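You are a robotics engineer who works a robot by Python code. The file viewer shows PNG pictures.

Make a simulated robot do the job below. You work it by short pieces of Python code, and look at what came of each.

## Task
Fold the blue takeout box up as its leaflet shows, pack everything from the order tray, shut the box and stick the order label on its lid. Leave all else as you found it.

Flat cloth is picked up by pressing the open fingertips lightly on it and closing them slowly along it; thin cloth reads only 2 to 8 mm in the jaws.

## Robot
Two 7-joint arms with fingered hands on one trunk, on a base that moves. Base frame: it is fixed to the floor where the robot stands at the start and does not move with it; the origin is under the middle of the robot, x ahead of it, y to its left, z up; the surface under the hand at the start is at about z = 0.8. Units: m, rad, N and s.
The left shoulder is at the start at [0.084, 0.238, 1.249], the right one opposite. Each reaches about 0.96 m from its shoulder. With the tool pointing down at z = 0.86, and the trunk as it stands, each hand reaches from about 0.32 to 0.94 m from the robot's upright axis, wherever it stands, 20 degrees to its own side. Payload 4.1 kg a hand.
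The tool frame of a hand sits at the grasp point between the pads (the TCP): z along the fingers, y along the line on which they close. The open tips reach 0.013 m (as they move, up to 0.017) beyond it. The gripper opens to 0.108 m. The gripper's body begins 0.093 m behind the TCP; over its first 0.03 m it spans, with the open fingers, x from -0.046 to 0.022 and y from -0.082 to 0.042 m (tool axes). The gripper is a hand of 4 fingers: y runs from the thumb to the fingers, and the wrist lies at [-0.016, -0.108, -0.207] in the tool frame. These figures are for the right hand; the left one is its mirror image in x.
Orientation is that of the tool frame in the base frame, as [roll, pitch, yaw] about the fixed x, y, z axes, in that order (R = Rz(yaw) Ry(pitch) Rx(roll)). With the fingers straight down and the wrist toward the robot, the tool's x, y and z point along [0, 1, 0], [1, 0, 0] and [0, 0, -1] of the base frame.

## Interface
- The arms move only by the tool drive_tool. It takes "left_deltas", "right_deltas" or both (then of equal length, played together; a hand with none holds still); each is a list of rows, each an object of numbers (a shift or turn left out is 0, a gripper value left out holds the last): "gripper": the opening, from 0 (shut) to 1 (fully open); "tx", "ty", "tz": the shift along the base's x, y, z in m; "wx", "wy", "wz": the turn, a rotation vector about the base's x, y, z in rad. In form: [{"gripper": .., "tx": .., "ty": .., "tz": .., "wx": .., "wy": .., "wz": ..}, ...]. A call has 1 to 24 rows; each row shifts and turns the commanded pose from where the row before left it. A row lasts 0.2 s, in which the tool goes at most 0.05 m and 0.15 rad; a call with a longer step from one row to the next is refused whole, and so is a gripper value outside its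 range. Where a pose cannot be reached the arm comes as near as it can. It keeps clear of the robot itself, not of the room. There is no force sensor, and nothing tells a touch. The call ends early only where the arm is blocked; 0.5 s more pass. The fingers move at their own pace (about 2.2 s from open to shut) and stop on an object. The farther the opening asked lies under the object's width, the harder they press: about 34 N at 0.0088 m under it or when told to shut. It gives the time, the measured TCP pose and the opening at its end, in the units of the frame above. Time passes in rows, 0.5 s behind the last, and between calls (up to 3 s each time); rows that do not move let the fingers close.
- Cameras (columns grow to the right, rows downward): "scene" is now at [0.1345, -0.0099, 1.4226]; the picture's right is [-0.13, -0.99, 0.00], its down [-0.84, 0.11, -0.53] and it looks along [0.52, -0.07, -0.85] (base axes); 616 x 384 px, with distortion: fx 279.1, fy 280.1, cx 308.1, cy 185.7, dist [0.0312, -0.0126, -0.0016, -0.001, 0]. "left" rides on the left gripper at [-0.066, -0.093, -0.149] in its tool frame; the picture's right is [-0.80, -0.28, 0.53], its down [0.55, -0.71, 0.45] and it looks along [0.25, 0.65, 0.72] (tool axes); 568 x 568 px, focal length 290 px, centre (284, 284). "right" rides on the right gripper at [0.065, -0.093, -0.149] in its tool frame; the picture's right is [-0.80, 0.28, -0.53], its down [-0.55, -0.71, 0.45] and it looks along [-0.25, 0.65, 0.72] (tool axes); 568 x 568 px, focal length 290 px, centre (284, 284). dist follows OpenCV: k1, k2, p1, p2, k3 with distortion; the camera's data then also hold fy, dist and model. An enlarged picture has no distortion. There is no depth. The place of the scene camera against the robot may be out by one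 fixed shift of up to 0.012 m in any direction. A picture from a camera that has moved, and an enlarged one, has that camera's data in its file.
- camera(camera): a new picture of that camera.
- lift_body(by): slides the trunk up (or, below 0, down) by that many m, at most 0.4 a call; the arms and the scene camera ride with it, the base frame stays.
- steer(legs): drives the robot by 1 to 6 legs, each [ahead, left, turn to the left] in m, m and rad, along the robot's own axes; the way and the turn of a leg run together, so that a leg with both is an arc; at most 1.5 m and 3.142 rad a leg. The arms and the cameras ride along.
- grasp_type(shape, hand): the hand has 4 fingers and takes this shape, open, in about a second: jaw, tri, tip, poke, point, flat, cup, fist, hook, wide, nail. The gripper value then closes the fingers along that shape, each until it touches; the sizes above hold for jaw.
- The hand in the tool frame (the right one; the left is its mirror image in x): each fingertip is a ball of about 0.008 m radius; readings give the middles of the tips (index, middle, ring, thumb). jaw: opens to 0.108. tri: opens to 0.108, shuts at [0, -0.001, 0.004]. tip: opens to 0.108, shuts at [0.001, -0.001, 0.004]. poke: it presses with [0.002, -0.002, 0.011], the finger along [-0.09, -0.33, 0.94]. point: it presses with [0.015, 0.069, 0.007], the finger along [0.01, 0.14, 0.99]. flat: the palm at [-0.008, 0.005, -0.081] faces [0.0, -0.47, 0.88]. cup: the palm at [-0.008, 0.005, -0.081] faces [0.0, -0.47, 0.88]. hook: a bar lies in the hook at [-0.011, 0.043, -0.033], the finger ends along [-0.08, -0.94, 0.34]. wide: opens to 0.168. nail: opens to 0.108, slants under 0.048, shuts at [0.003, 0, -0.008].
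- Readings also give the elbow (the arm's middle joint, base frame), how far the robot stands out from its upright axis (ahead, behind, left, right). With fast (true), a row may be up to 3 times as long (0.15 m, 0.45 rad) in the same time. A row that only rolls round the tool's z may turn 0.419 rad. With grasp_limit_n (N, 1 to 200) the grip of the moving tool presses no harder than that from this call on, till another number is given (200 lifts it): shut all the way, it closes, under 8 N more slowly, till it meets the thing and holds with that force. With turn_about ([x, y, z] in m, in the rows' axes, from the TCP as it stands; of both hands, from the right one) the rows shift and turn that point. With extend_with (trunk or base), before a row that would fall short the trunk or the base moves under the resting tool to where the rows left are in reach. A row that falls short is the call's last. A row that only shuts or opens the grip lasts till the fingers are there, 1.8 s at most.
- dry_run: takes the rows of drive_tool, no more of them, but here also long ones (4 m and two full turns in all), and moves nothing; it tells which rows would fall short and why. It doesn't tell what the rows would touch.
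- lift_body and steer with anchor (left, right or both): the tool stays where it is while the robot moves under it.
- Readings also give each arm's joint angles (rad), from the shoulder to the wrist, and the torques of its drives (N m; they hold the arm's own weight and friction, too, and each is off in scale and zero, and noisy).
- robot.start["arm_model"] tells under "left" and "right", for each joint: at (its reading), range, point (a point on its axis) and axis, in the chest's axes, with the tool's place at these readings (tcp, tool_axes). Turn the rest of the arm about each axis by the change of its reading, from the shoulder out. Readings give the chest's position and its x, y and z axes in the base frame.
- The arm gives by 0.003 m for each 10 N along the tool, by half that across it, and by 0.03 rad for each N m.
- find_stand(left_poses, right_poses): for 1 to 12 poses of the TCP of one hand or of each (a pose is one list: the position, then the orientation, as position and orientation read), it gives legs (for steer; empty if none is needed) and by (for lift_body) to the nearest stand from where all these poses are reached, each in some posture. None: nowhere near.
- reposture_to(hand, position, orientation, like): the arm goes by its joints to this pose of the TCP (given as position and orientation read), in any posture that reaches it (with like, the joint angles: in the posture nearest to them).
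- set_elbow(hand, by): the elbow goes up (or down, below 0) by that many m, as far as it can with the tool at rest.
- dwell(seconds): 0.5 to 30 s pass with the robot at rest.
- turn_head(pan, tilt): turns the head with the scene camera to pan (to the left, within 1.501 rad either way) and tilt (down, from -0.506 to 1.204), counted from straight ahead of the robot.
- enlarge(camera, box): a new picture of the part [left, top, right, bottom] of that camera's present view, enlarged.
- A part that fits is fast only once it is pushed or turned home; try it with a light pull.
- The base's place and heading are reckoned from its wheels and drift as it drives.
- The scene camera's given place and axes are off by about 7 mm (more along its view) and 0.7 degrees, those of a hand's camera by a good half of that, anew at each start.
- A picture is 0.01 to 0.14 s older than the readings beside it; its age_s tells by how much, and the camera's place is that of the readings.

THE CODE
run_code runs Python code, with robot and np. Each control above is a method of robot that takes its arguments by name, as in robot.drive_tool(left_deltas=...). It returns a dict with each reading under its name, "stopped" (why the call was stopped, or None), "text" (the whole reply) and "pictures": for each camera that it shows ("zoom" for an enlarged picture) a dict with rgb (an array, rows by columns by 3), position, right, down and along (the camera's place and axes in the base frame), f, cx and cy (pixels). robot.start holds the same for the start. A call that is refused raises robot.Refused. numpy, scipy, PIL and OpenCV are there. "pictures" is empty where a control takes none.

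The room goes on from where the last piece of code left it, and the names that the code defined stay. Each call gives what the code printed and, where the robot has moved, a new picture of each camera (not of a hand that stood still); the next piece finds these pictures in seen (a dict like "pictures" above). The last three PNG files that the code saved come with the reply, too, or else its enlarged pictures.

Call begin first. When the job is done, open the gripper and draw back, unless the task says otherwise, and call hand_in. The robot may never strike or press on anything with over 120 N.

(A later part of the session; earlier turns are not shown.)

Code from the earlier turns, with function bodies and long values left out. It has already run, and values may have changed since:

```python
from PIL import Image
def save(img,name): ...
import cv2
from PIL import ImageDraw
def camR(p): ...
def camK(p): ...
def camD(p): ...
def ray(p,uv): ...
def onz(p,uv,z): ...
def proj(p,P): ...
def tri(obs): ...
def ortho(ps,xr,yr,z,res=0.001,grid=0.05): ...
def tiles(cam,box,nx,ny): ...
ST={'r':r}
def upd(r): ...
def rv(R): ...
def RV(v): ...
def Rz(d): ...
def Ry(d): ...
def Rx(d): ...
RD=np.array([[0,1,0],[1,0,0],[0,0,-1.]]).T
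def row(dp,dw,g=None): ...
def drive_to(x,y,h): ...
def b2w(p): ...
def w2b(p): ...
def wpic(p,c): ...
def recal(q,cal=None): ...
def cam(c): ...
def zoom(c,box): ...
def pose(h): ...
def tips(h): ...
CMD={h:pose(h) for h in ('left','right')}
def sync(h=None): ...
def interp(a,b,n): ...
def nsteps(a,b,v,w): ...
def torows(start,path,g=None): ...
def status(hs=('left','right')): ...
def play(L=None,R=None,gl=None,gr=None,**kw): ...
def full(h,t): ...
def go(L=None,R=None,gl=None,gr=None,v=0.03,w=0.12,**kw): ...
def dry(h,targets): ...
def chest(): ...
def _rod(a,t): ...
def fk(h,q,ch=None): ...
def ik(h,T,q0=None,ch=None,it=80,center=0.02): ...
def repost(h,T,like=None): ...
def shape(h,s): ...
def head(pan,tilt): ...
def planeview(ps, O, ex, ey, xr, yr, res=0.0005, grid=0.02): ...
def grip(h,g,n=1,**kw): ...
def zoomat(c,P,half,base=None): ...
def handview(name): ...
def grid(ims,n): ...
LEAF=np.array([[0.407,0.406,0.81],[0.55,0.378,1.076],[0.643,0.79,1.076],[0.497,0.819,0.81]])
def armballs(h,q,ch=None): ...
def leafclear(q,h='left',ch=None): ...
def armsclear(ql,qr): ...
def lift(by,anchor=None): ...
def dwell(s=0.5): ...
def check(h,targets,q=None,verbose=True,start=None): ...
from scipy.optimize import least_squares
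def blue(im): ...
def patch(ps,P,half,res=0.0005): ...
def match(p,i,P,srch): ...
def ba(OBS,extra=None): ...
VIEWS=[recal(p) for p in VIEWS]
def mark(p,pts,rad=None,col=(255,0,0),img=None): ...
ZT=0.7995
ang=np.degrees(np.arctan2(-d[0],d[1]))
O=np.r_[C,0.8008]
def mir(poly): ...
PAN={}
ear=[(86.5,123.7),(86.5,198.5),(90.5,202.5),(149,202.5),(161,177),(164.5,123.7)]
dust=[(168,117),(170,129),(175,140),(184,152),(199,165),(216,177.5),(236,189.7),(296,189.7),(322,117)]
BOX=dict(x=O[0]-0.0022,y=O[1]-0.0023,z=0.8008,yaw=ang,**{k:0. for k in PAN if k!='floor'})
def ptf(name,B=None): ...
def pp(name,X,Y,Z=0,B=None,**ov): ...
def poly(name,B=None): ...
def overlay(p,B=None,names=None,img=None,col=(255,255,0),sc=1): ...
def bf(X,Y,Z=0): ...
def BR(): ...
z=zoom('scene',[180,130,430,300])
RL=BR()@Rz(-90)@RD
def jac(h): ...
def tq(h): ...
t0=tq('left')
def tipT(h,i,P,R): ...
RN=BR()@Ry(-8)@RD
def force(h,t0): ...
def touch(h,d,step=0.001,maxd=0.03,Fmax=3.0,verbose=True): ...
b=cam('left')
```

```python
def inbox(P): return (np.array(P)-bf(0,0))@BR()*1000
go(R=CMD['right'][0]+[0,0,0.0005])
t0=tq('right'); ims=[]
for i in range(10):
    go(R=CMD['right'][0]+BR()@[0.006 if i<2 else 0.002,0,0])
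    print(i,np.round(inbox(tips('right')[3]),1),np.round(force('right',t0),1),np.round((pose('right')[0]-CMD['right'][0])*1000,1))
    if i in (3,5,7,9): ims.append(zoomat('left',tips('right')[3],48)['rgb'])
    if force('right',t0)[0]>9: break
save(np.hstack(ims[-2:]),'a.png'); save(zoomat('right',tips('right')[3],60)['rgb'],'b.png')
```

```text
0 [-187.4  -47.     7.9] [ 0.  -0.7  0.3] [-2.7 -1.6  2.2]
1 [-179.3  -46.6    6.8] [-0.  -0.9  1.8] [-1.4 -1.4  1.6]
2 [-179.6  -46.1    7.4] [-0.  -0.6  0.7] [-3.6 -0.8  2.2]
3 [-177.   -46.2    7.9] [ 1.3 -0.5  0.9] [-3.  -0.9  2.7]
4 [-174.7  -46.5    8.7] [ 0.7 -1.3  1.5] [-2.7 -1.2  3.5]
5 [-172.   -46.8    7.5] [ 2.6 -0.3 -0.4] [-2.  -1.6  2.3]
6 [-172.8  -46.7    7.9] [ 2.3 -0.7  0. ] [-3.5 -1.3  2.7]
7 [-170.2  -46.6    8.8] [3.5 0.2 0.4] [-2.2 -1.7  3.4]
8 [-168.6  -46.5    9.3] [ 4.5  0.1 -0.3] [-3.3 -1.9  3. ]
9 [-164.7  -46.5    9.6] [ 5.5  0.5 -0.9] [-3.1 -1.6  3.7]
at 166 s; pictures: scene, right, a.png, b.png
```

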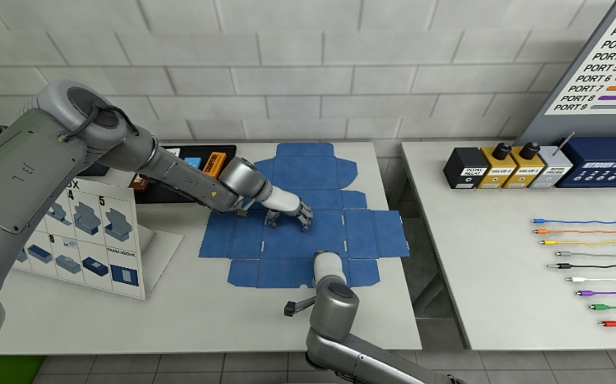

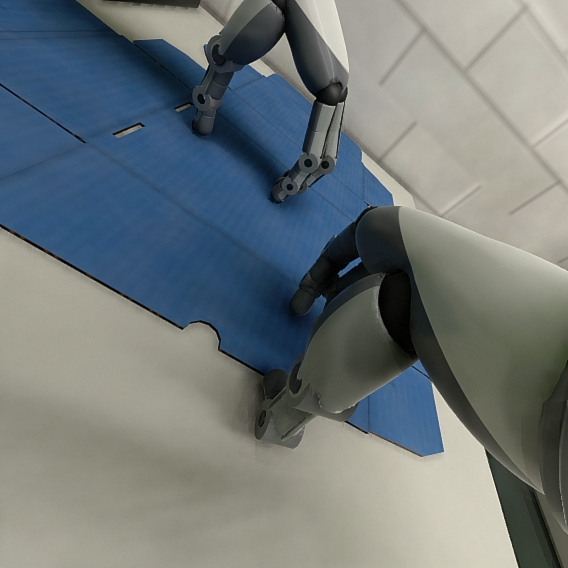

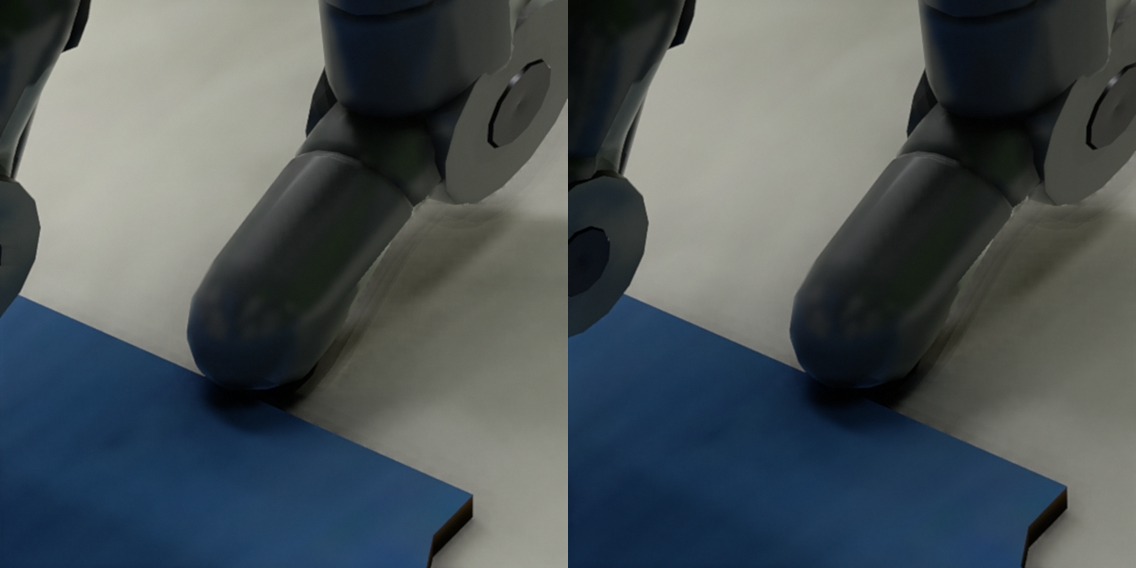

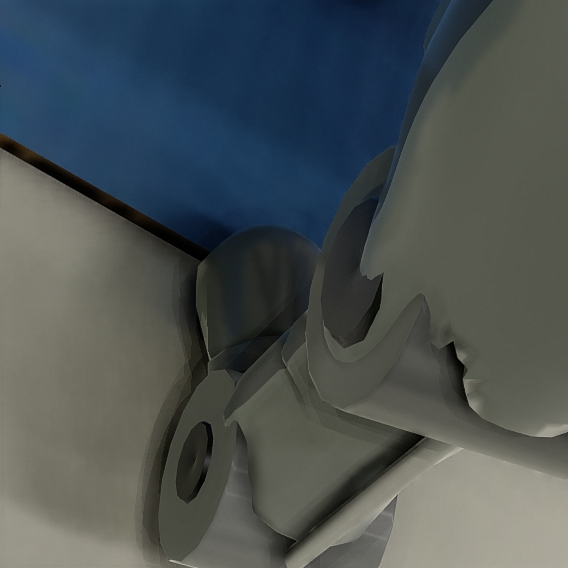

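```python
ims=[]
for i in range(6):
    go(R=CMD['right'][0]+BR()@[0.0005,0,0.002])
    print(i,np.round(inbox(tips('right')[3]),1),np.round(force('right',t0),1),np.round((pose('right')[0]-CMD['right'][0])*1000,1))
    if i in (1,3,5): ims.append(cv2.resize(zoomat('right',tips('right')[3]+[0,0.015,0],70)['rgb'],(400,400)))
save(np.hstack(ims),'a.png')
```

```text
0 [-165.   -46.4    8.4] [ 3.9 -0.5  1.2] [-3.7 -1.6  1.9]
1 [-163.4  -47.3    8.2] [ 2.9 -0.5  5.7] [-3.4 -2.4 -0. ]
2 [-163.5  -48.1   12.7] [2.7 0.  4.1] [-3.7 -2.   0.7]
3 [-162.3  -47.3   12.6] [4.  0.7 4.6] [-2.6 -2.  -1.2]
4 [-158.1  -46.3   14.3] [-2.2 -1.   6.8] [-0.2 -1.4 -0.5]
5 [-160.1  -47.9   19.5] [-1.6 -1.2  6.3] [-1.5 -1.7  1.3]
at 170 s; pictures: scene, right, a.png
```

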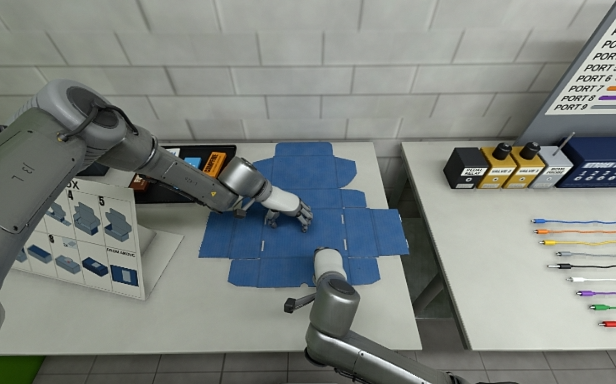

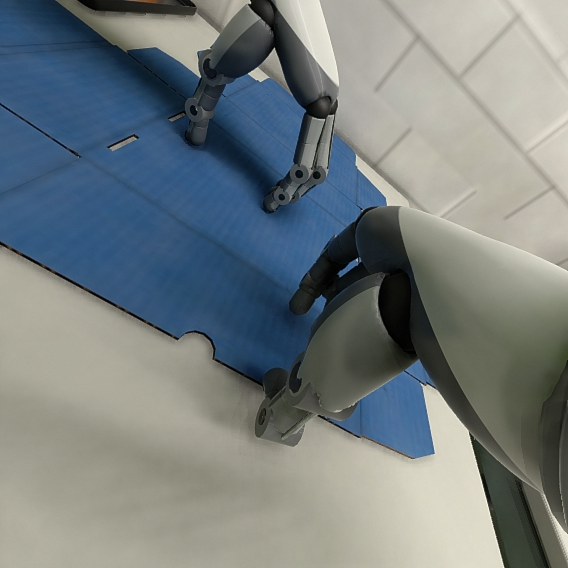

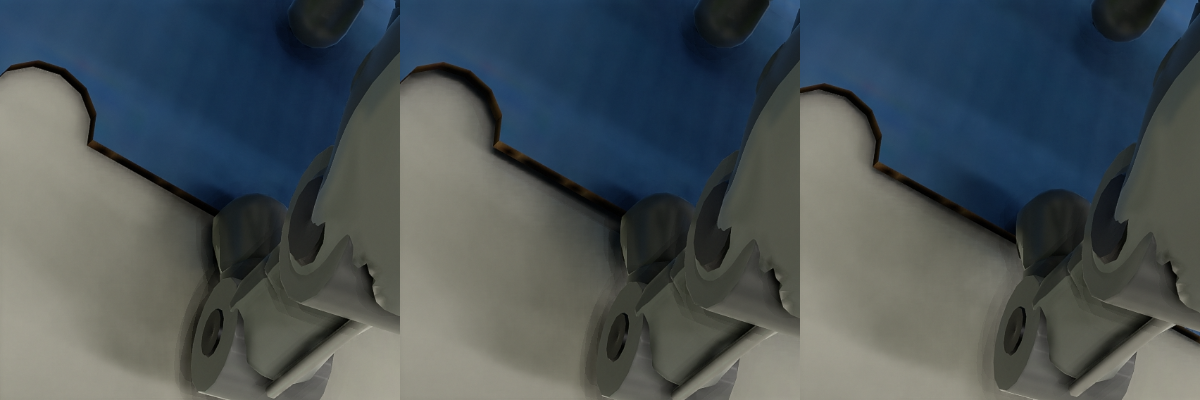

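```python
go(R=CMD['right'][0]+[-0.01,0,0.03]); go(R=([0.42,-0.26,0.98],Rz(50)@RD))
def fitflat(ps,B=None,names=None,keys=('x','y','yaw'),srch=10,ch='blue',verbose=True,iters=3):
    return None
go(L=CMD['left'][0]+[-0.06,-0.01,0],v=0.01); status(['left'])
z=zoom('scene',[170,130,450,340]); save(ortho(z,(0.2,1.0),(-0.42,0.4),0.801,res=0.001),'a.png')
```

```text
left p [0.5308 0.0397 0.8145] err [ 1.7 -1.3  1.2] rot [-0.3 -0.2 -0.2] gap 0.0751 elb [0.45 0.36 1.28] q [1.309, 0.613, -2.211, 1.574, 0.311, 0.122, 0.838]
at 175 s; pictures: scene, right, left, a.png
```

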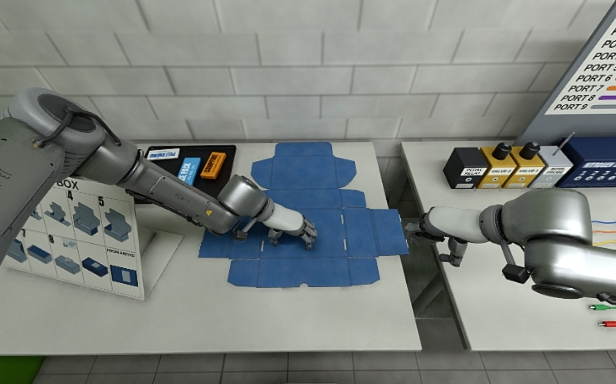

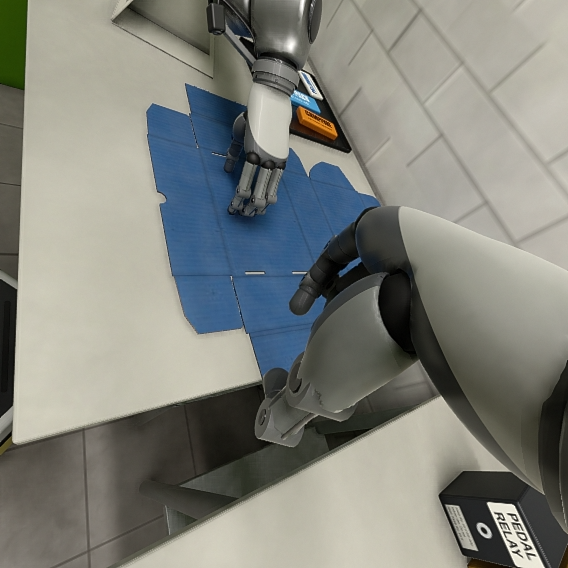

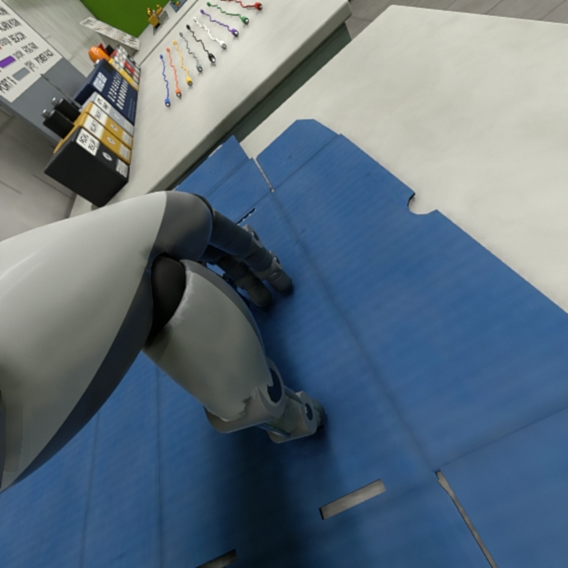

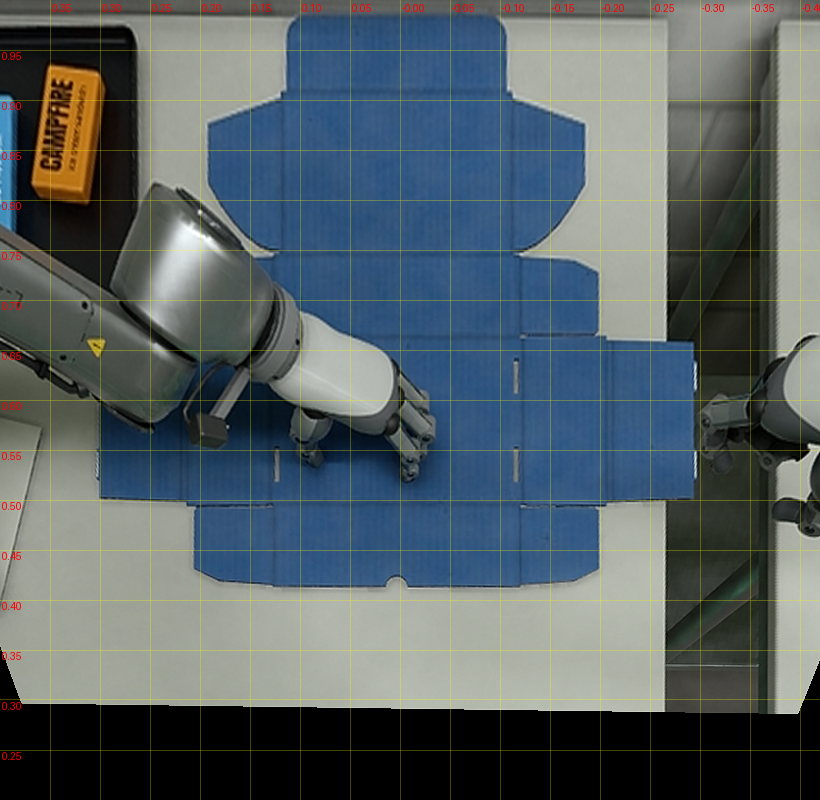

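```python
BOX.update(x=0.5795,y=0.004,yaw=0.3)
go(L=CMD['left'][0]+[0,0,0.04]); shape('left','wide'); dwell(0.5); T=np.array(ST['r']['left_fingertips']); print(T)
def level_wide(h,yaw):
    T=np.array(ST['r'][h+'_fingertips']); a=T[:3].mean(0)-T[3]; t=np.arctan2(a[2],a[1])
    return Rz(yaw)@RD@RV([-t,0,0])
RL=level_wide('left',-90); print((T@RL.T))
def tipsT(h,P,R):
    T=np.array(ST['r'][h+'_fingertips']); c=(T[:3].mean(0)+T[3])/2
    return (np.array(P)-R@c,R)
go(L=tipsT('left',bf(30,10,18),RL),v=0.02); tl0=tq('left')
print(touch('left',[0,0,-1],Fmax=8,verbose=False),force('left',tl0),tips('left')[:,2]); status(['left'])
go(L=CMD['left'][0]+[-0.05,-0.01,0],v=0.01); status(['left']); print(force('left',tl0),leafclear(ST['r']['left_joint angles']))
z=zoom('scene',[170,130,450,340]); save(overlay(z,sc=1.5),'a.png')
```

```text
[[-0.0082  0.092  -0.0189]
 [ 0.0103  0.0928 -0.0188]
 [ 0.0277  0.0926 -0.0235]
 [ 0.0097 -0.0901 -0.016 ]]
[[-0.0082 -0.0924  0.0167]
 [ 0.0103 -0.0932  0.0166]
 [ 0.0277 -0.0931  0.0213]
 [ 0.0097  0.0897  0.0182]]
True [ 2.5351 -1.8061 -8.5325] [0.8099 0.8104 0.8148 0.8107]
left p [0.6005 0.0137 0.7922] err [ 0.8 -2.1  2.6] rot [-0.7 -0.4 -0.5] gap 0.1672 elb [0.46 0.29 1.26] q [1.333, 0.419, -2.314, 1.23, 0.422, 0.319, 0.899]
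left p [0.5506 0.0043 0.7921] err [ 1.  -1.5  2.5] rot [-0.8 -0.5 -0.3] gap 0.1672 elb [0.45 0.31 1.25] q [1.299, 0.485, -2.224, 1.431, 0.363, 0.134, 0.873]
[-5.394   0.8049 -4.5185] 0.12033844285708001
at 186 s; pictures: scene, left, a.png
```

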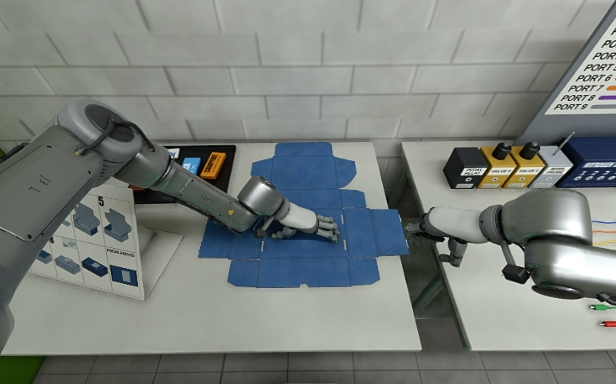

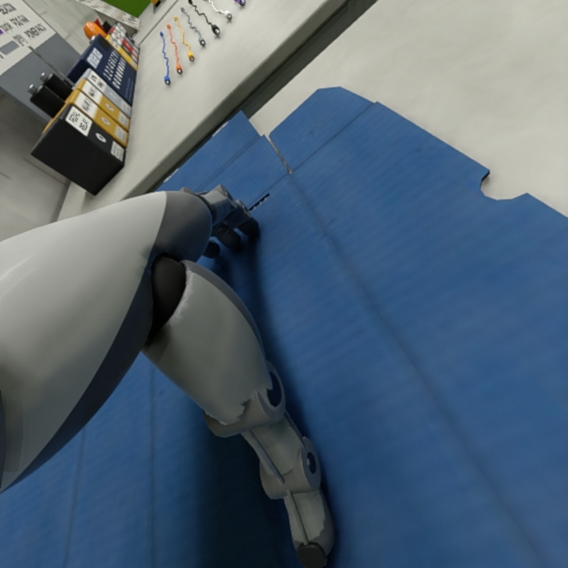

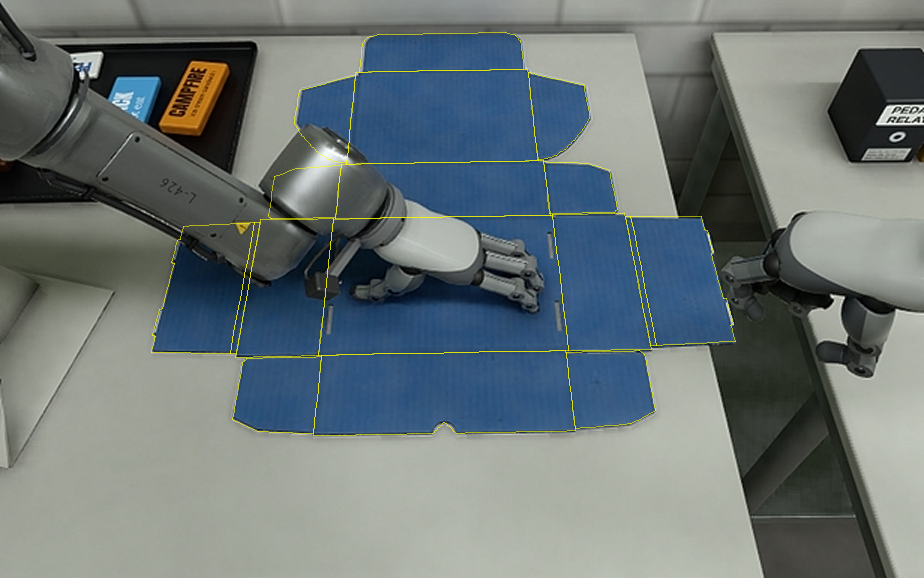

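```python
go(L=CMD['left'][0]+[0,0,0.08])
shape('left','poke'); shape('right','poke'); dwell(0.5)
print(ST['r']['left_fingertips'][0],ST['r']['right_fingertips'][0], ST['r']['chest position'])
def ik0(h,T,q=None): return ik(h,T,q,center=0.0)
for X,Y in ((335,125),(92,235),(172,185)):
  for tilt in (0,-15):
    for h,s in (('left',1),('right',-1)):
        R=Rz(-s*10)@Ry(tilt)@RD
        T=tipT(h,0,bf(X,s*Y,9),R); T2=(T[0]+[-0.2,-0.03,0],R)
        q,ep,er,P=ik0(h,T); q2,ep2,er2,P2=ik0(h,T2,q)
        print(X,Y,tilt,h,np.round(q,2),round(ep,3),round(leafclear(q),3) if s==1 else '',np.round(q2,2),round(ep2,3),round(leafclear(q2),3) if s==1 else '')
```

```text
[-0.003, -0.0003, 0.003] [0.0028, -0.0009, 0.0032] [-0.0725, -0.5232, 1.342]
335 125 0 left [ 1.17  0.15 -1.94  0.35  1.63 -0.29  0.55] 0.062 0.143 [ 1.14 -0.03 -2.54  0.06  2.83 -0.49 -0.06] 0.075 0.174
335 125 0 right [ 1.18  0.13 -1.97  0.34  1.64 -0.29  0.58] 0.066  [ 1.13  0.   -2.54  0.06  2.83 -0.49 -0.02] 0.079 
335 125 -15 left [ 1.09  0.09 -2.25  0.19  1.44 -0.04  0.99] 0.043 0.14 [ 1.01 -0.08 -2.54  0.06  2.83 -0.05  0.25] 0.113 0.191
335 125 -15 right [ 1.1   0.09 -2.48  0.19  1.32 -0.    1.34] 0.045  [ 0.92  0.1  -2.54  0.06  0.87  0.15  1.78] 0.112 
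92 235 0 left [ 0.86  0.87 -1.57  1.5   0.3  -0.61  1.43] 0.0 0.013 [ 0.57  1.01 -1.55  2.02 -0.11 -0.97  1.64] 0.0 0.128
92 235 0 right [ 0.51  0.65 -0.91  1.5   0.36 -0.86  0.81] 0.0  [ 0.07  0.86 -0.86  2.02  0.05 -0.95  0.98] 0.0 
92 235 -15 left [ 0.49  0.78 -1.12  1.47 -0.17 -0.57  1.4 ] 0.0 0.03 [ 0.11  0.88 -1.11  1.94 -0.51 -0.83  1.49] 0.0 0.132
92 235 -15 right [ 0.31  0.55 -0.72  1.5  -0.01 -0.64  0.84] 0.0  [-0.18  0.68 -0.65  1.96 -0.27 -0.67  0.92] 0.0 
172 185 0 left [ 1.02  0.65 -1.69  1.19  0.52 -0.51  1.36] 0.0 0.027 [ 0.77  0.86 -1.62  1.85  0.06 -0.94  1.65] 0.0 0.103
172 185 0 right [ 0.71  0.47 -0.96  1.15  0.45 -0.79  0.75] 0.0  [ 0.29  0.73 -0.92  1.85  0.13 -1.    0.97] 0.0 
172 185 -15 left [ 0.67  0.6  -1.17  1.19 -0.05 -0.51  1.34] 0.0 0.037 [ 0.32  0.74 -1.16  1.79 -0.37 -0.87  1.44] 0.0 0.138
172 185 -15 right [ 0.52  0.41 -0.76  1.19  0.02 -0.59  0.83] 0.0  [ 0.05  0.58 -0.72  1.81 -0.22 -0.75  0.91] 0.0
at 191 s; pictures: scene, right, left
```

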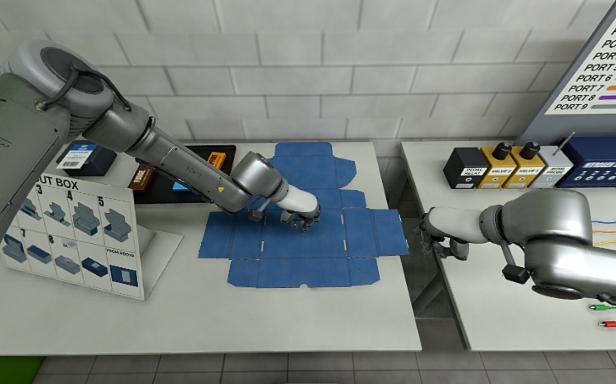

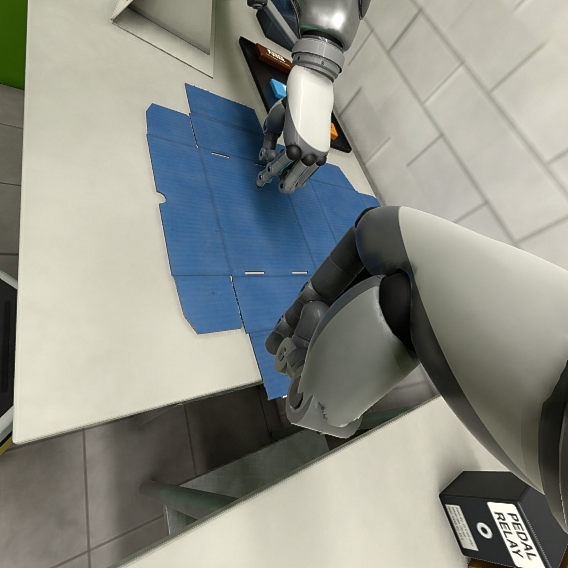

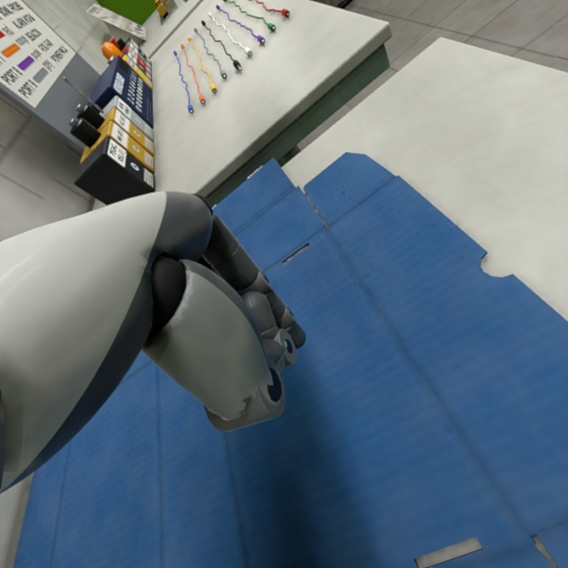

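```python
from matplotlib.path import Path as MPath
```

```text
Traceback (most recent call last):
  File "code30", line 2, in <module>
    from matplotlib.path import Path as MPath
ModuleNotFoundError: No module named 'matplotlib'
at 191 s; pictures: none, as the robot has not moved
```

```python
from scipy.ndimage import map_coordinates
def silmask(p,B,sc=2):
    h,w=p['rgb'].shape[:2]; M=np.zeros((h*sc,w*sc),np.uint8)
    for n in PAN:
        P=poly(n,B); Q=np.concatenate([np.linspace(a,b,5,endpoint=False) for a,b in zip(P,np.roll(P,-1,0))]); uv=proj(p,Q)
        if (uv<-5000).any() or (uv>2e4).any(): continue
        cv2.fillPoly(M,[np.round(((uv+0.5)*sc-0.5)*8).astype(np.int32)],1,shift=3)
    return M
SAMP={}
for n in PAN:
    P=np.array(PAN[n][3],float); S=[];D=[]
    for a,b in zip(P,np.roll(P,-1,0)):
        L=np.linalg.norm(b-a)
        if L<8: continue
        k=max(1,int(L/6))
        for t in (np.arange(k)+0.5)/k: S.append(np.r_[a+(b-a)*t,0]); D.append(np.r_[(b-a)/L,0])
    SAMP[n]=(np.array(S)/1000,np.array(D))
def fit(ps,keys,B=None,srch=(20,10,5,3),verbose=True,commit=True,names=None):
    if isinstance(ps,dict): ps=[ps]
    B=dict(B or BOX); BL=[cv2.GaussianBlur(blue(p['rgb']),(0,0),0.7) for p in ps]; B0=dict(B)
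    scale=np.array([0.001 if k in ('x','y','z') else 0.5 for k in keys])
    for sr in srch:
        M=[]
        for p,bl in zip(ps,BL):
            sm=silmask(p,B); h,w=bl.shape
            for n in names or PAN:
                R,t=ptf(n,B); S,D=SAMP[n]; X=S@R.T+t; uv=proj(p,X); d=proj(p,X+0.001*D@R.T)-uv
                d/=np.linalg.norm(d,axis=1,keepdims=True)+1e-9; nn=np.c_[-d[:,1],d[:,0]]
                ok=(uv[:,0]>5)&(uv[:,0]<w-6)&(uv[:,1]>5)&(uv[:,1]<h-6)
                if not ok.any(): continue
                g=lambda q: sm[np.clip((q[:,1]*2+0.5).round().astype(int),0,2*h-1),np.clip((q[:,0]*2+0.5).round().astype(int),0,2*w-1)]
                a=g(uv+2*nn)|g(uv+4*nn); b=g(uv-2*nn)|g(uv-4*nn); ok&=(a!=b)
                nn[a==1]*=-1
                idx=np.where(ok)[0]
                if len(idx)==0: continue
                ts=np.arange(-sr-3,sr+3.01,0.5)
                Q=uv[idx,None,:]+ts[None,:,None]*nn[idx,None,:]
                v=map_coordinates(bl,[Q[...,1],Q[...,0]],order=1,mode='nearest')
                sel=[];off=[]
                for j in range(len(idx)):
                    c=np.where((v[j,:-1]>0.09)&(v[j,1:]<=0.09))[0]; c=[k for k in c if 5<=k<len(ts)-6 and v[j,k-5]>0.14 and v[j,k+6]<0.05]
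                    if not c: continue
                    k=min(c,key=lambda k:abs(ts[k])); sel.append(idx[j]); off.append(ts[k]+0.5*(v[j,k]-0.09)/(v[j,k]-v[j,k+1]))
                if sel: M.append((p,n,S[sel],nn[sel],uv[sel]+np.array(off)[:,None]*nn[sel]))
        def f(x,prior=True):
            Bx=dict(B,**dict(zip(keys,x))); e=[]; tf={}
            for p,n,S,nn,tg in M:
                if n not in tf: tf[n]=ptf(n,Bx)
                R,t=tf[n]; e.append(((proj(p,S@R.T+t)-tg)*nn).sum(1))
            if prior: e.append((x-np.array([B0[k] for k in keys]))/scale*0.02)
            return np.concatenate(e)
        s=least_squares(f,np.array([B[k] for k in keys],float),loss='cauchy',f_scale=max(0.8,sr/4),x_scale=scale,diff_step=None,max_nfev=25)
        B.update(zip(keys,s.x))
    e=f(s.x,False); sd=np.sqrt(np.diag(np.linalg.inv(s.jac.T@s.jac+1e-9*np.eye(len(keys)))))
    if verbose: print('fit n=%d inl=%.2f '%(len(e),(np.abs(e)<1.5).mean())+' '.join('%s=%.4g(%.1g)'%(k,B[k],d) for k,d in zip(keys,sd)))
    if commit: BOX.update(B)
    return B
POSE=('x','y','yaw')
z=zoom('scene',[170,130,450,340]); fit([z,cam('right'),cam('left')],POSE); fit([z],POSE,commit=False);fit([cam('right')],POSE,commit=False);fit([cam('left')],POSE,commit=False)
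go(L=([0.5,0.12,1.0],Rz(-20)@RD),R=([0.5,-0.14,1.0],Rz(20)@RD)); status(); print(leafclear(ST['r']['left_joint angles']))
```

```text
fit n=600 inl=0.84 x=0.5799(0.0001) y=0.003647(0.0002) yaw=0.0361(0.04)
fit n=304 inl=0.99 x=0.5796(0.0002) y=0.003865(0.0002) yaw=0.04451(0.05)
fit n=197 inl=0.93 x=0.582(0.0002) y=0.003094(0.0005) yaw=-0.1001(0.07)
fit n=104 inl=0.69 x=0.5794(0.0002) y=0.001826(0.0005) yaw=0.2681(0.1)
left p [0.5007 0.1195 1.0008] err [ 0.7 -0.5  0.8] rot [ 0.3 -0.3 -0.4] gap 0.0 elb [0.38 0.49 1.32] q [1.22, 1.04, -1.812, 2.396, 0.276, -1.136, 1.682]
right p [ 0.4981 -0.1426  1.0018] err [-1.9 -2.6  1.8] rot [ 0.2 -0.2  0.4] gap 0.0002 elb [ 0.27 -0.5   1.13] q [0.534, 0.876, -0.986, 2.417, 0.368, -1.431, 1.049]
0.199981607302951
at 194 s; pictures: scene, right, left, 400_zoom.png
```

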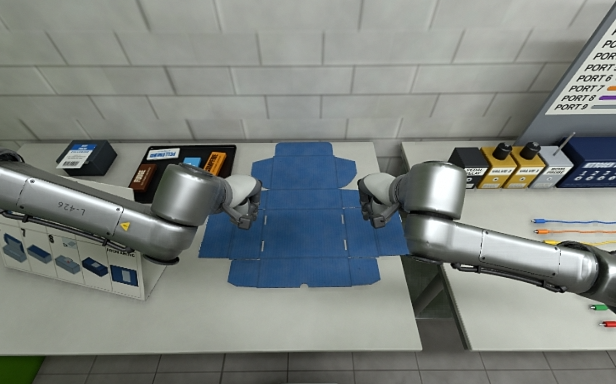

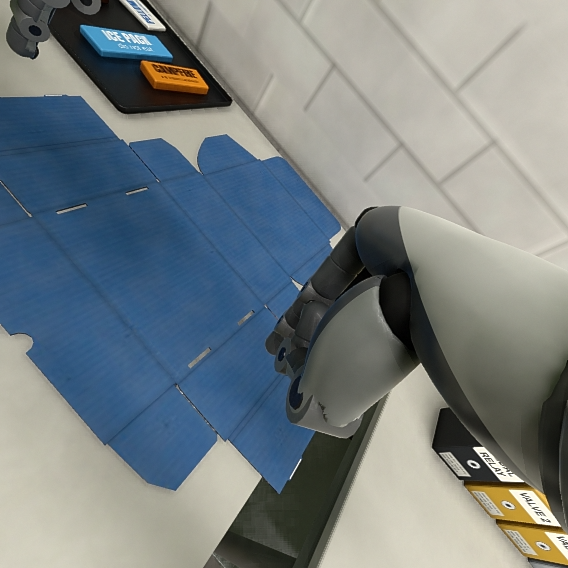

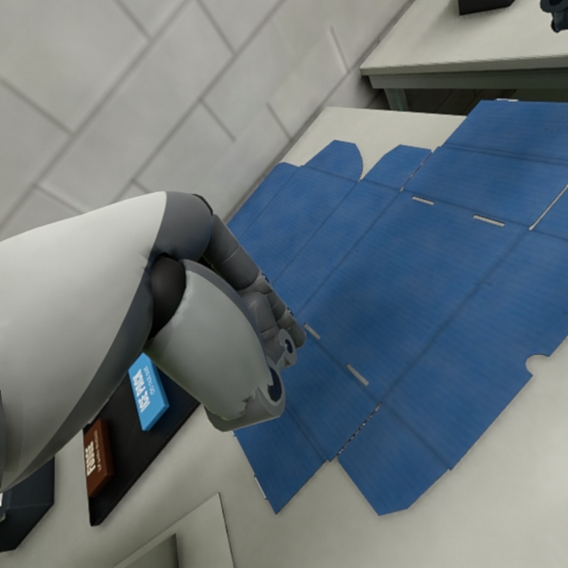

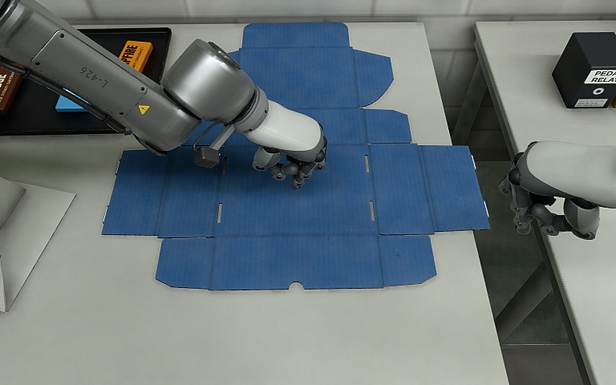

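```python
ps=VIEWS[10]
print(tri([(VIEWS[8],(283,30)),(VIEWS[10],onlyuv:=proj(VIEWS[10],LEAF[1]-[0.015,0.01,0])[0])]))
LEAF=LEAF-[0.015,0.012,0.003]
LP=np.array([LEAF[0]*(1-a)*(1-b)+LEAF[1]*a*(1-b)+LEAF[2]*a*b+LEAF[3]*(1-a)*b for a in np.linspace(0,1,20) for b in np.linspace(0,1,25)])
save(np.hstack([mark(VIEWS[8],LEAF)[:384],mark(VIEWS[10],LEAF)]),'a.png')
def steer(a,l,t=0,anchor=None):
    kw={'anchor':anchor} if anchor else {}
    r=upd(robot.steer(legs=[[float(a),float(l),float(t)]],**kw))
    if r['stopped']: print('STOPPED',r['stopped'])
    for h in ('left','right'):
        if anchor not in (h,'both'): sync(h)
    x,y,hd=r['robot x, y, heading']; print('base',b2w([x,y,0])[:2],round(hd-0.185,4))
steer(0.13,0)
go(L=([0.75,0.14,1.0],Rz(-15)@RD),R=([0.75,-0.2,1.0],Rz(15)@RD))
def boxzoom(half=150,X=80): return zoomat('scene',bf(X,0,30),half)
z=boxzoom(170); fit([z,cam('right')],POSE)
RL=Rz(-15)@RD; RR=Rz(15)@RD
go(L=tipT('left',0,bf(340,126,100),RL),R=tipT('right',0,bf(340,-126,100),RR)); status(); print(leafclear(ST['r']['left_joint angles']))
go(L=tipT('left',0,bf(340,126,25),RL),R=tipT('right',0,bf(340,-126,25),RR),v=0.02); status(); print(leafclear(ST['r']['left_joint angles']))
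```

```text
(array([0.5598, 0.3878, 1.0539]), [0.004117589009908238, 0.004117589009908452])
base [ 0.1313 -0.0025] -0.001
fit n=504 inl=0.94 x=0.58(0.0001) y=0.004201(0.0002) yaw=0.06385(0.03)
left p [0.9209 0.1326 0.9039] err [-0.  -0.8  0.1] rot [-0.2  0.1 -0.2] gap 0.0 elb [0.58 0.36 1.27] q [1.278, 0.635, -1.817, 1.272, 0.778, -0.522, 1.279]
right p [ 0.9203 -0.1237  0.9061] err [-1.5  0.2  2.1] rot [ 0.1 -0.1  0.2] gap 0.0002 elb [ 0.52 -0.35  1.15] q [0.892, 0.48, -1.004, 1.227, 0.604, -0.913, 0.702]
0.14047523463096223
left p [0.9209 0.1333 0.8301] err [ 0.  -0.1  1.3] rot [-0.2  0.1 -0.2] gap 0.0 elb [0.57 0.33 1.22] q [1.161, 0.517, -1.82, 1.052, 0.728, -0.424, 1.267]
right p [ 0.9218 -0.1239  0.8303] err [0.1 0.  1.3] rot [ 0.1 -0.2  0.2] gap 0.0002 elb [ 0.52 -0.31  1.12] q [0.853, 0.375, -1.03, 1.002, 0.565, -0.742, 0.663]
0.08630758613031483
at 202 s; pictures: scene, right, left, a.png
```

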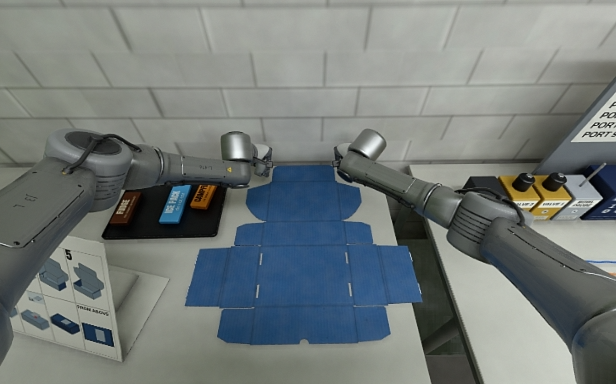

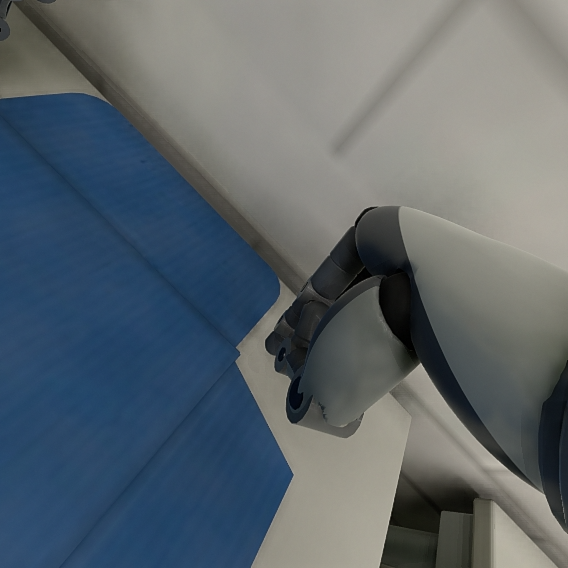

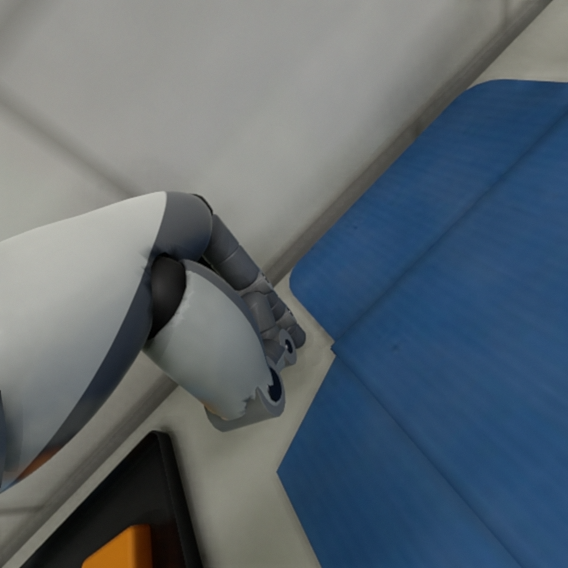

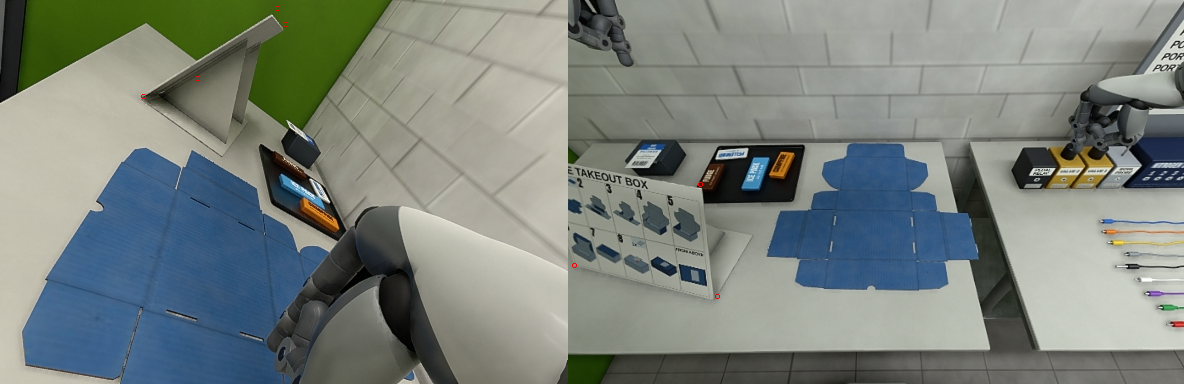

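```python
go(L=CMD['left'][0]+[0,0,-0.011],R=CMD['right'][0]+[0,0,-0.011])
for h in ('left','right'):
    t0=tq(h); print(touch(h,[0,0,-1],Fmax=4,verbose=False),force(h,t0),tips(h)[0],pose(h)[0]-CMD[h][0])
go(L=CMD['left'][0]+[0,-0.004,0],R=CMD['right'][0]+[0,0.004,0])
go(L=CMD['left'][0]+[-0.04,0,0],R=CMD['right'][0]+[-0.04,0,0],v=0.006); status()
BOX['x']-=0.033
z=boxzoom(170); fit([z],POSE); save(overlay(z),'a.png')
```

```text
True [ 1.3947 -0.3723 -7.9042] [0.9213 0.1282 0.8095] [ 0.0016 -0.0025  0.0039]
True [-0.5678 -0.3912 -4.1803] [ 0.9208 -0.1227  0.8097] [-0.0004 -0.0005  0.0048]
left p [0.8814 0.1277 0.8115] err [ 0.5 -1.7  3.7] rot [-0.1  0.1 -0.1] gap 0.0 elb [0.55 0.35 1.2 ] q [1.082, 0.565, -1.754, 1.18, 0.525, -0.504, 1.384]
right p [ 0.8828 -0.1204  0.8108] err [ 1.1 -0.6  2.8] rot [ 0.2 -0.3  0.2] gap 0.0002 elb [ 0.49 -0.33  1.1 ] q [0.759, 0.414, -1.033, 1.143, 0.449, -0.775, 0.757]
fit n=275 inl=0.98 x=0.5559(0.0002) y=0.003085(0.0002) yaw=0.2801(0.04)
at 217 s; pictures: scene, right, left, a.png
```

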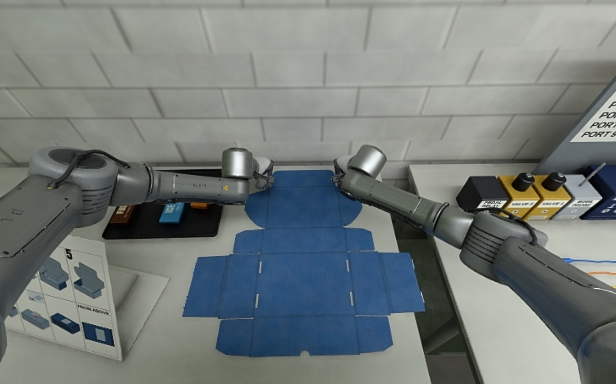

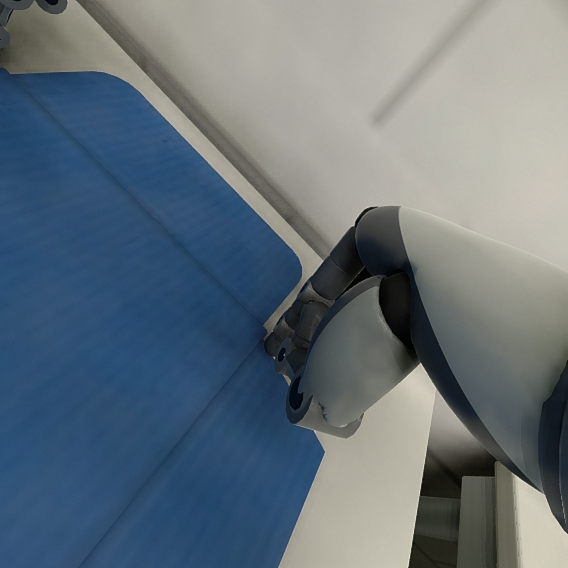

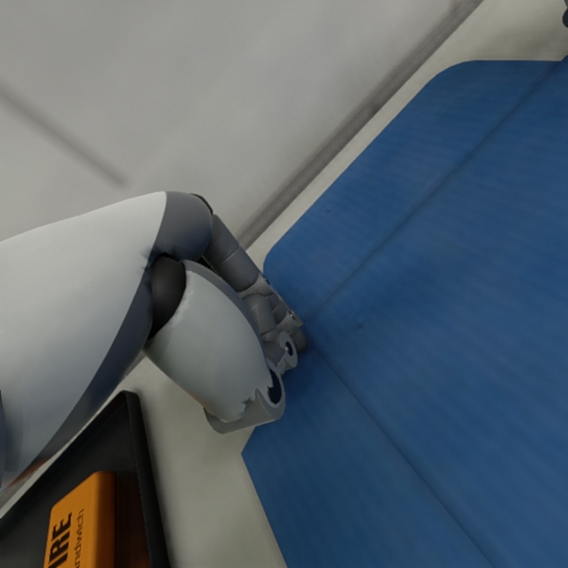

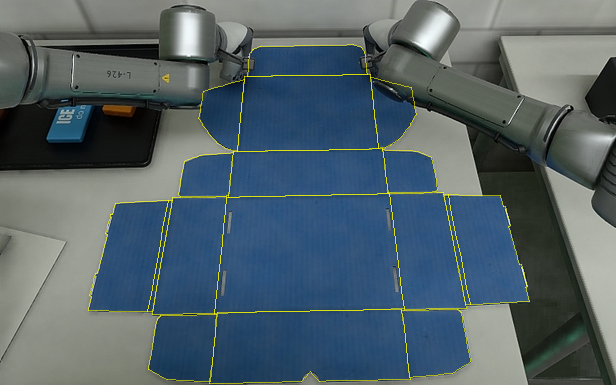

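```python
def both(d,**kw): return go(L=CMD['left'][0]+np.array(d),R=CMD['right'][0]+np.array(d),**kw)
both([-0.10,-0.015,0],v=0.01); status(); print(leafclear(ST['r']['left_joint angles']))
BOX['x']-=0.10; BOX['y']-=0.015
head(0,0.95); dwell(); z=boxzoom(200); fit([z],POSE)
steer(-0.12,0,0,anchor='both'); status(); print(leafclear(ST['r']['left_joint angles']))
z=boxzoom(200); fit([z],POSE); save(overlay(z),'a.png')
```

```text
left p [0.7817 0.1125 0.8109] err [ 0.8 -1.9  3.1] rot [-0.2 -0.2 -0.1] gap 0.0 elb [0.52 0.41 1.18] q [0.969, 0.693, -1.691, 1.555, 0.251, -0.75, 1.56]
right p [ 0.7817 -0.1346  0.8111] err [-0.1  0.3  3.1] rot [ 0.2 -0.3  0.3] gap 0.0002 elb [ 0.42 -0.4   1.07] q [0.545, 0.552, -1.011, 1.553, 0.26, -0.932, 0.89]
0.02207523940889037
fit n=252 inl=0.97 x=0.4535(0.0002) y=0.002478(0.0002) yaw=-2.262(0.05)
base [ 0.0115 -0.0029] -0.003
left p [0.7812 0.1113 0.8131] err [ 0.3 -3.1  5.3] rot [-0.1 -0.  -0.2] gap 0.0 elb [0.44 0.33 1.2 ] q [1.11, 0.496, -1.777, 1.072, 0.621, -0.469, 1.328]
right p [ 0.7796 -0.1371  0.8095] err [-2.2 -2.2  1.5] rot [ 0.1 -0.1  0. ] gap 0.0002 elb [ 0.38 -0.33  1.1 ] q [0.798, 0.403, -1.037, 1.047, 0.522, -0.724, 0.693]
0.06304390950754424
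fit n=325 inl=0.97 x=0.4534(0.0002) y=0.001643(0.0002) yaw=-2.42(0.05)
at 225 s; pictures: scene, right, left, a.png
```

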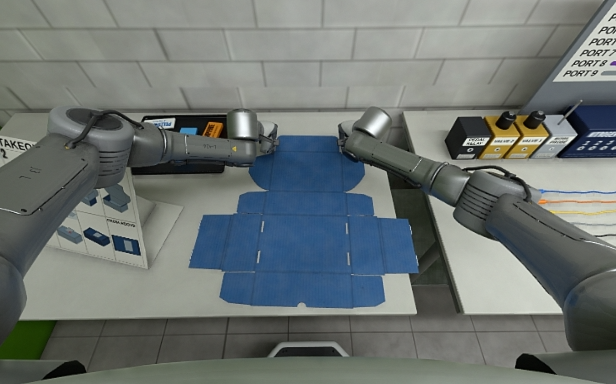

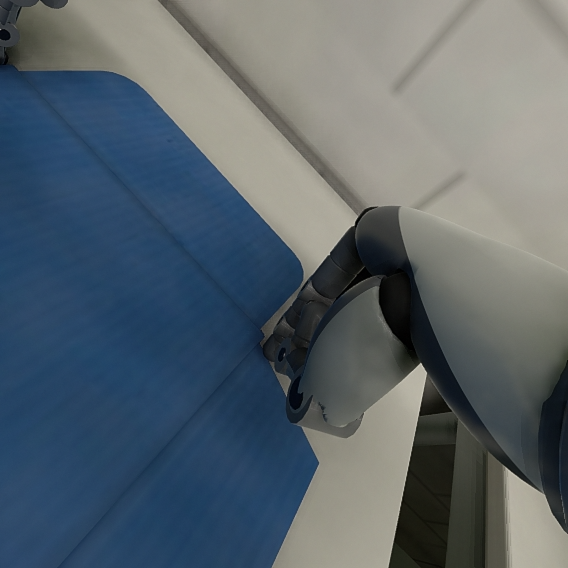

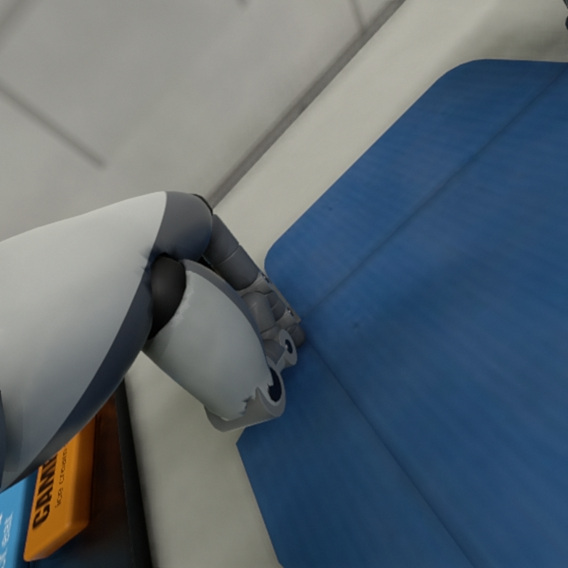

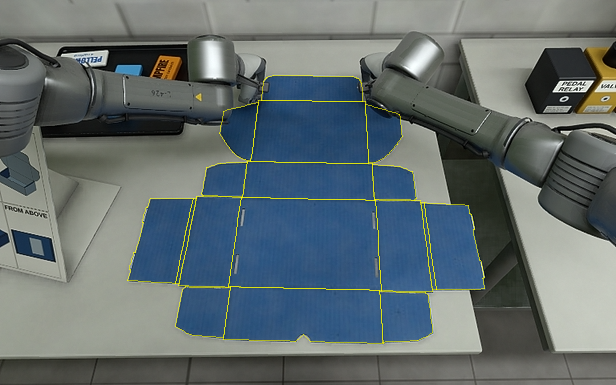

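```python
def elbow(h,by):
    r=upd(robot.set_elbow(hand=h,by=by))
    if r['stopped']: print('STOPPED',r['stopped'])
elbow('left',0.04); status(['left']); print(leafclear(ST['r']['left_joint angles']))
go(L=CMD['left'][0]+[0,0,-0.001])
for i in range(3):
    go(L=CMD['left'][0]+[-0.042,0.002,0],R=CMD['right'][0]+[-0.039,0.002,0],v=0.01); print(leafclear(ST['r']['left_joint angles']),tips('left')[0],tips('right')[0])
BOX['x']-=0.12; BOX['yaw']=0
z=boxzoom(200); fit([z],POSE); save(overlay(z),'a.png')
```

```text
left p [0.782  0.1099 0.8135] err [ 1.  -4.5  5.7] rot [-0.1 -0.  -0.2] gap 0.0 elb [0.46 0.31 1.23] q [1.241, 0.476, -2.079, 1.066, 0.548, -0.34, 1.674]
0.08559775791670585
0.07055050365626464 [0.7392 0.1109 0.8096] [ 0.7362 -0.1314  0.8078]
0.06270334415922017 [0.6986 0.1121 0.8088] [ 0.7045 -0.131   0.8082]
0.05936671043164492 [0.6526 0.1126 0.8095] [ 0.6684 -0.129   0.8083]
fit n=267 inl=0.97 x=0.3363(0.0002) y=-0.0188(0.0003) yaw=1.989(0.06)
at 231 s; pictures: scene, right, left, a.png
```

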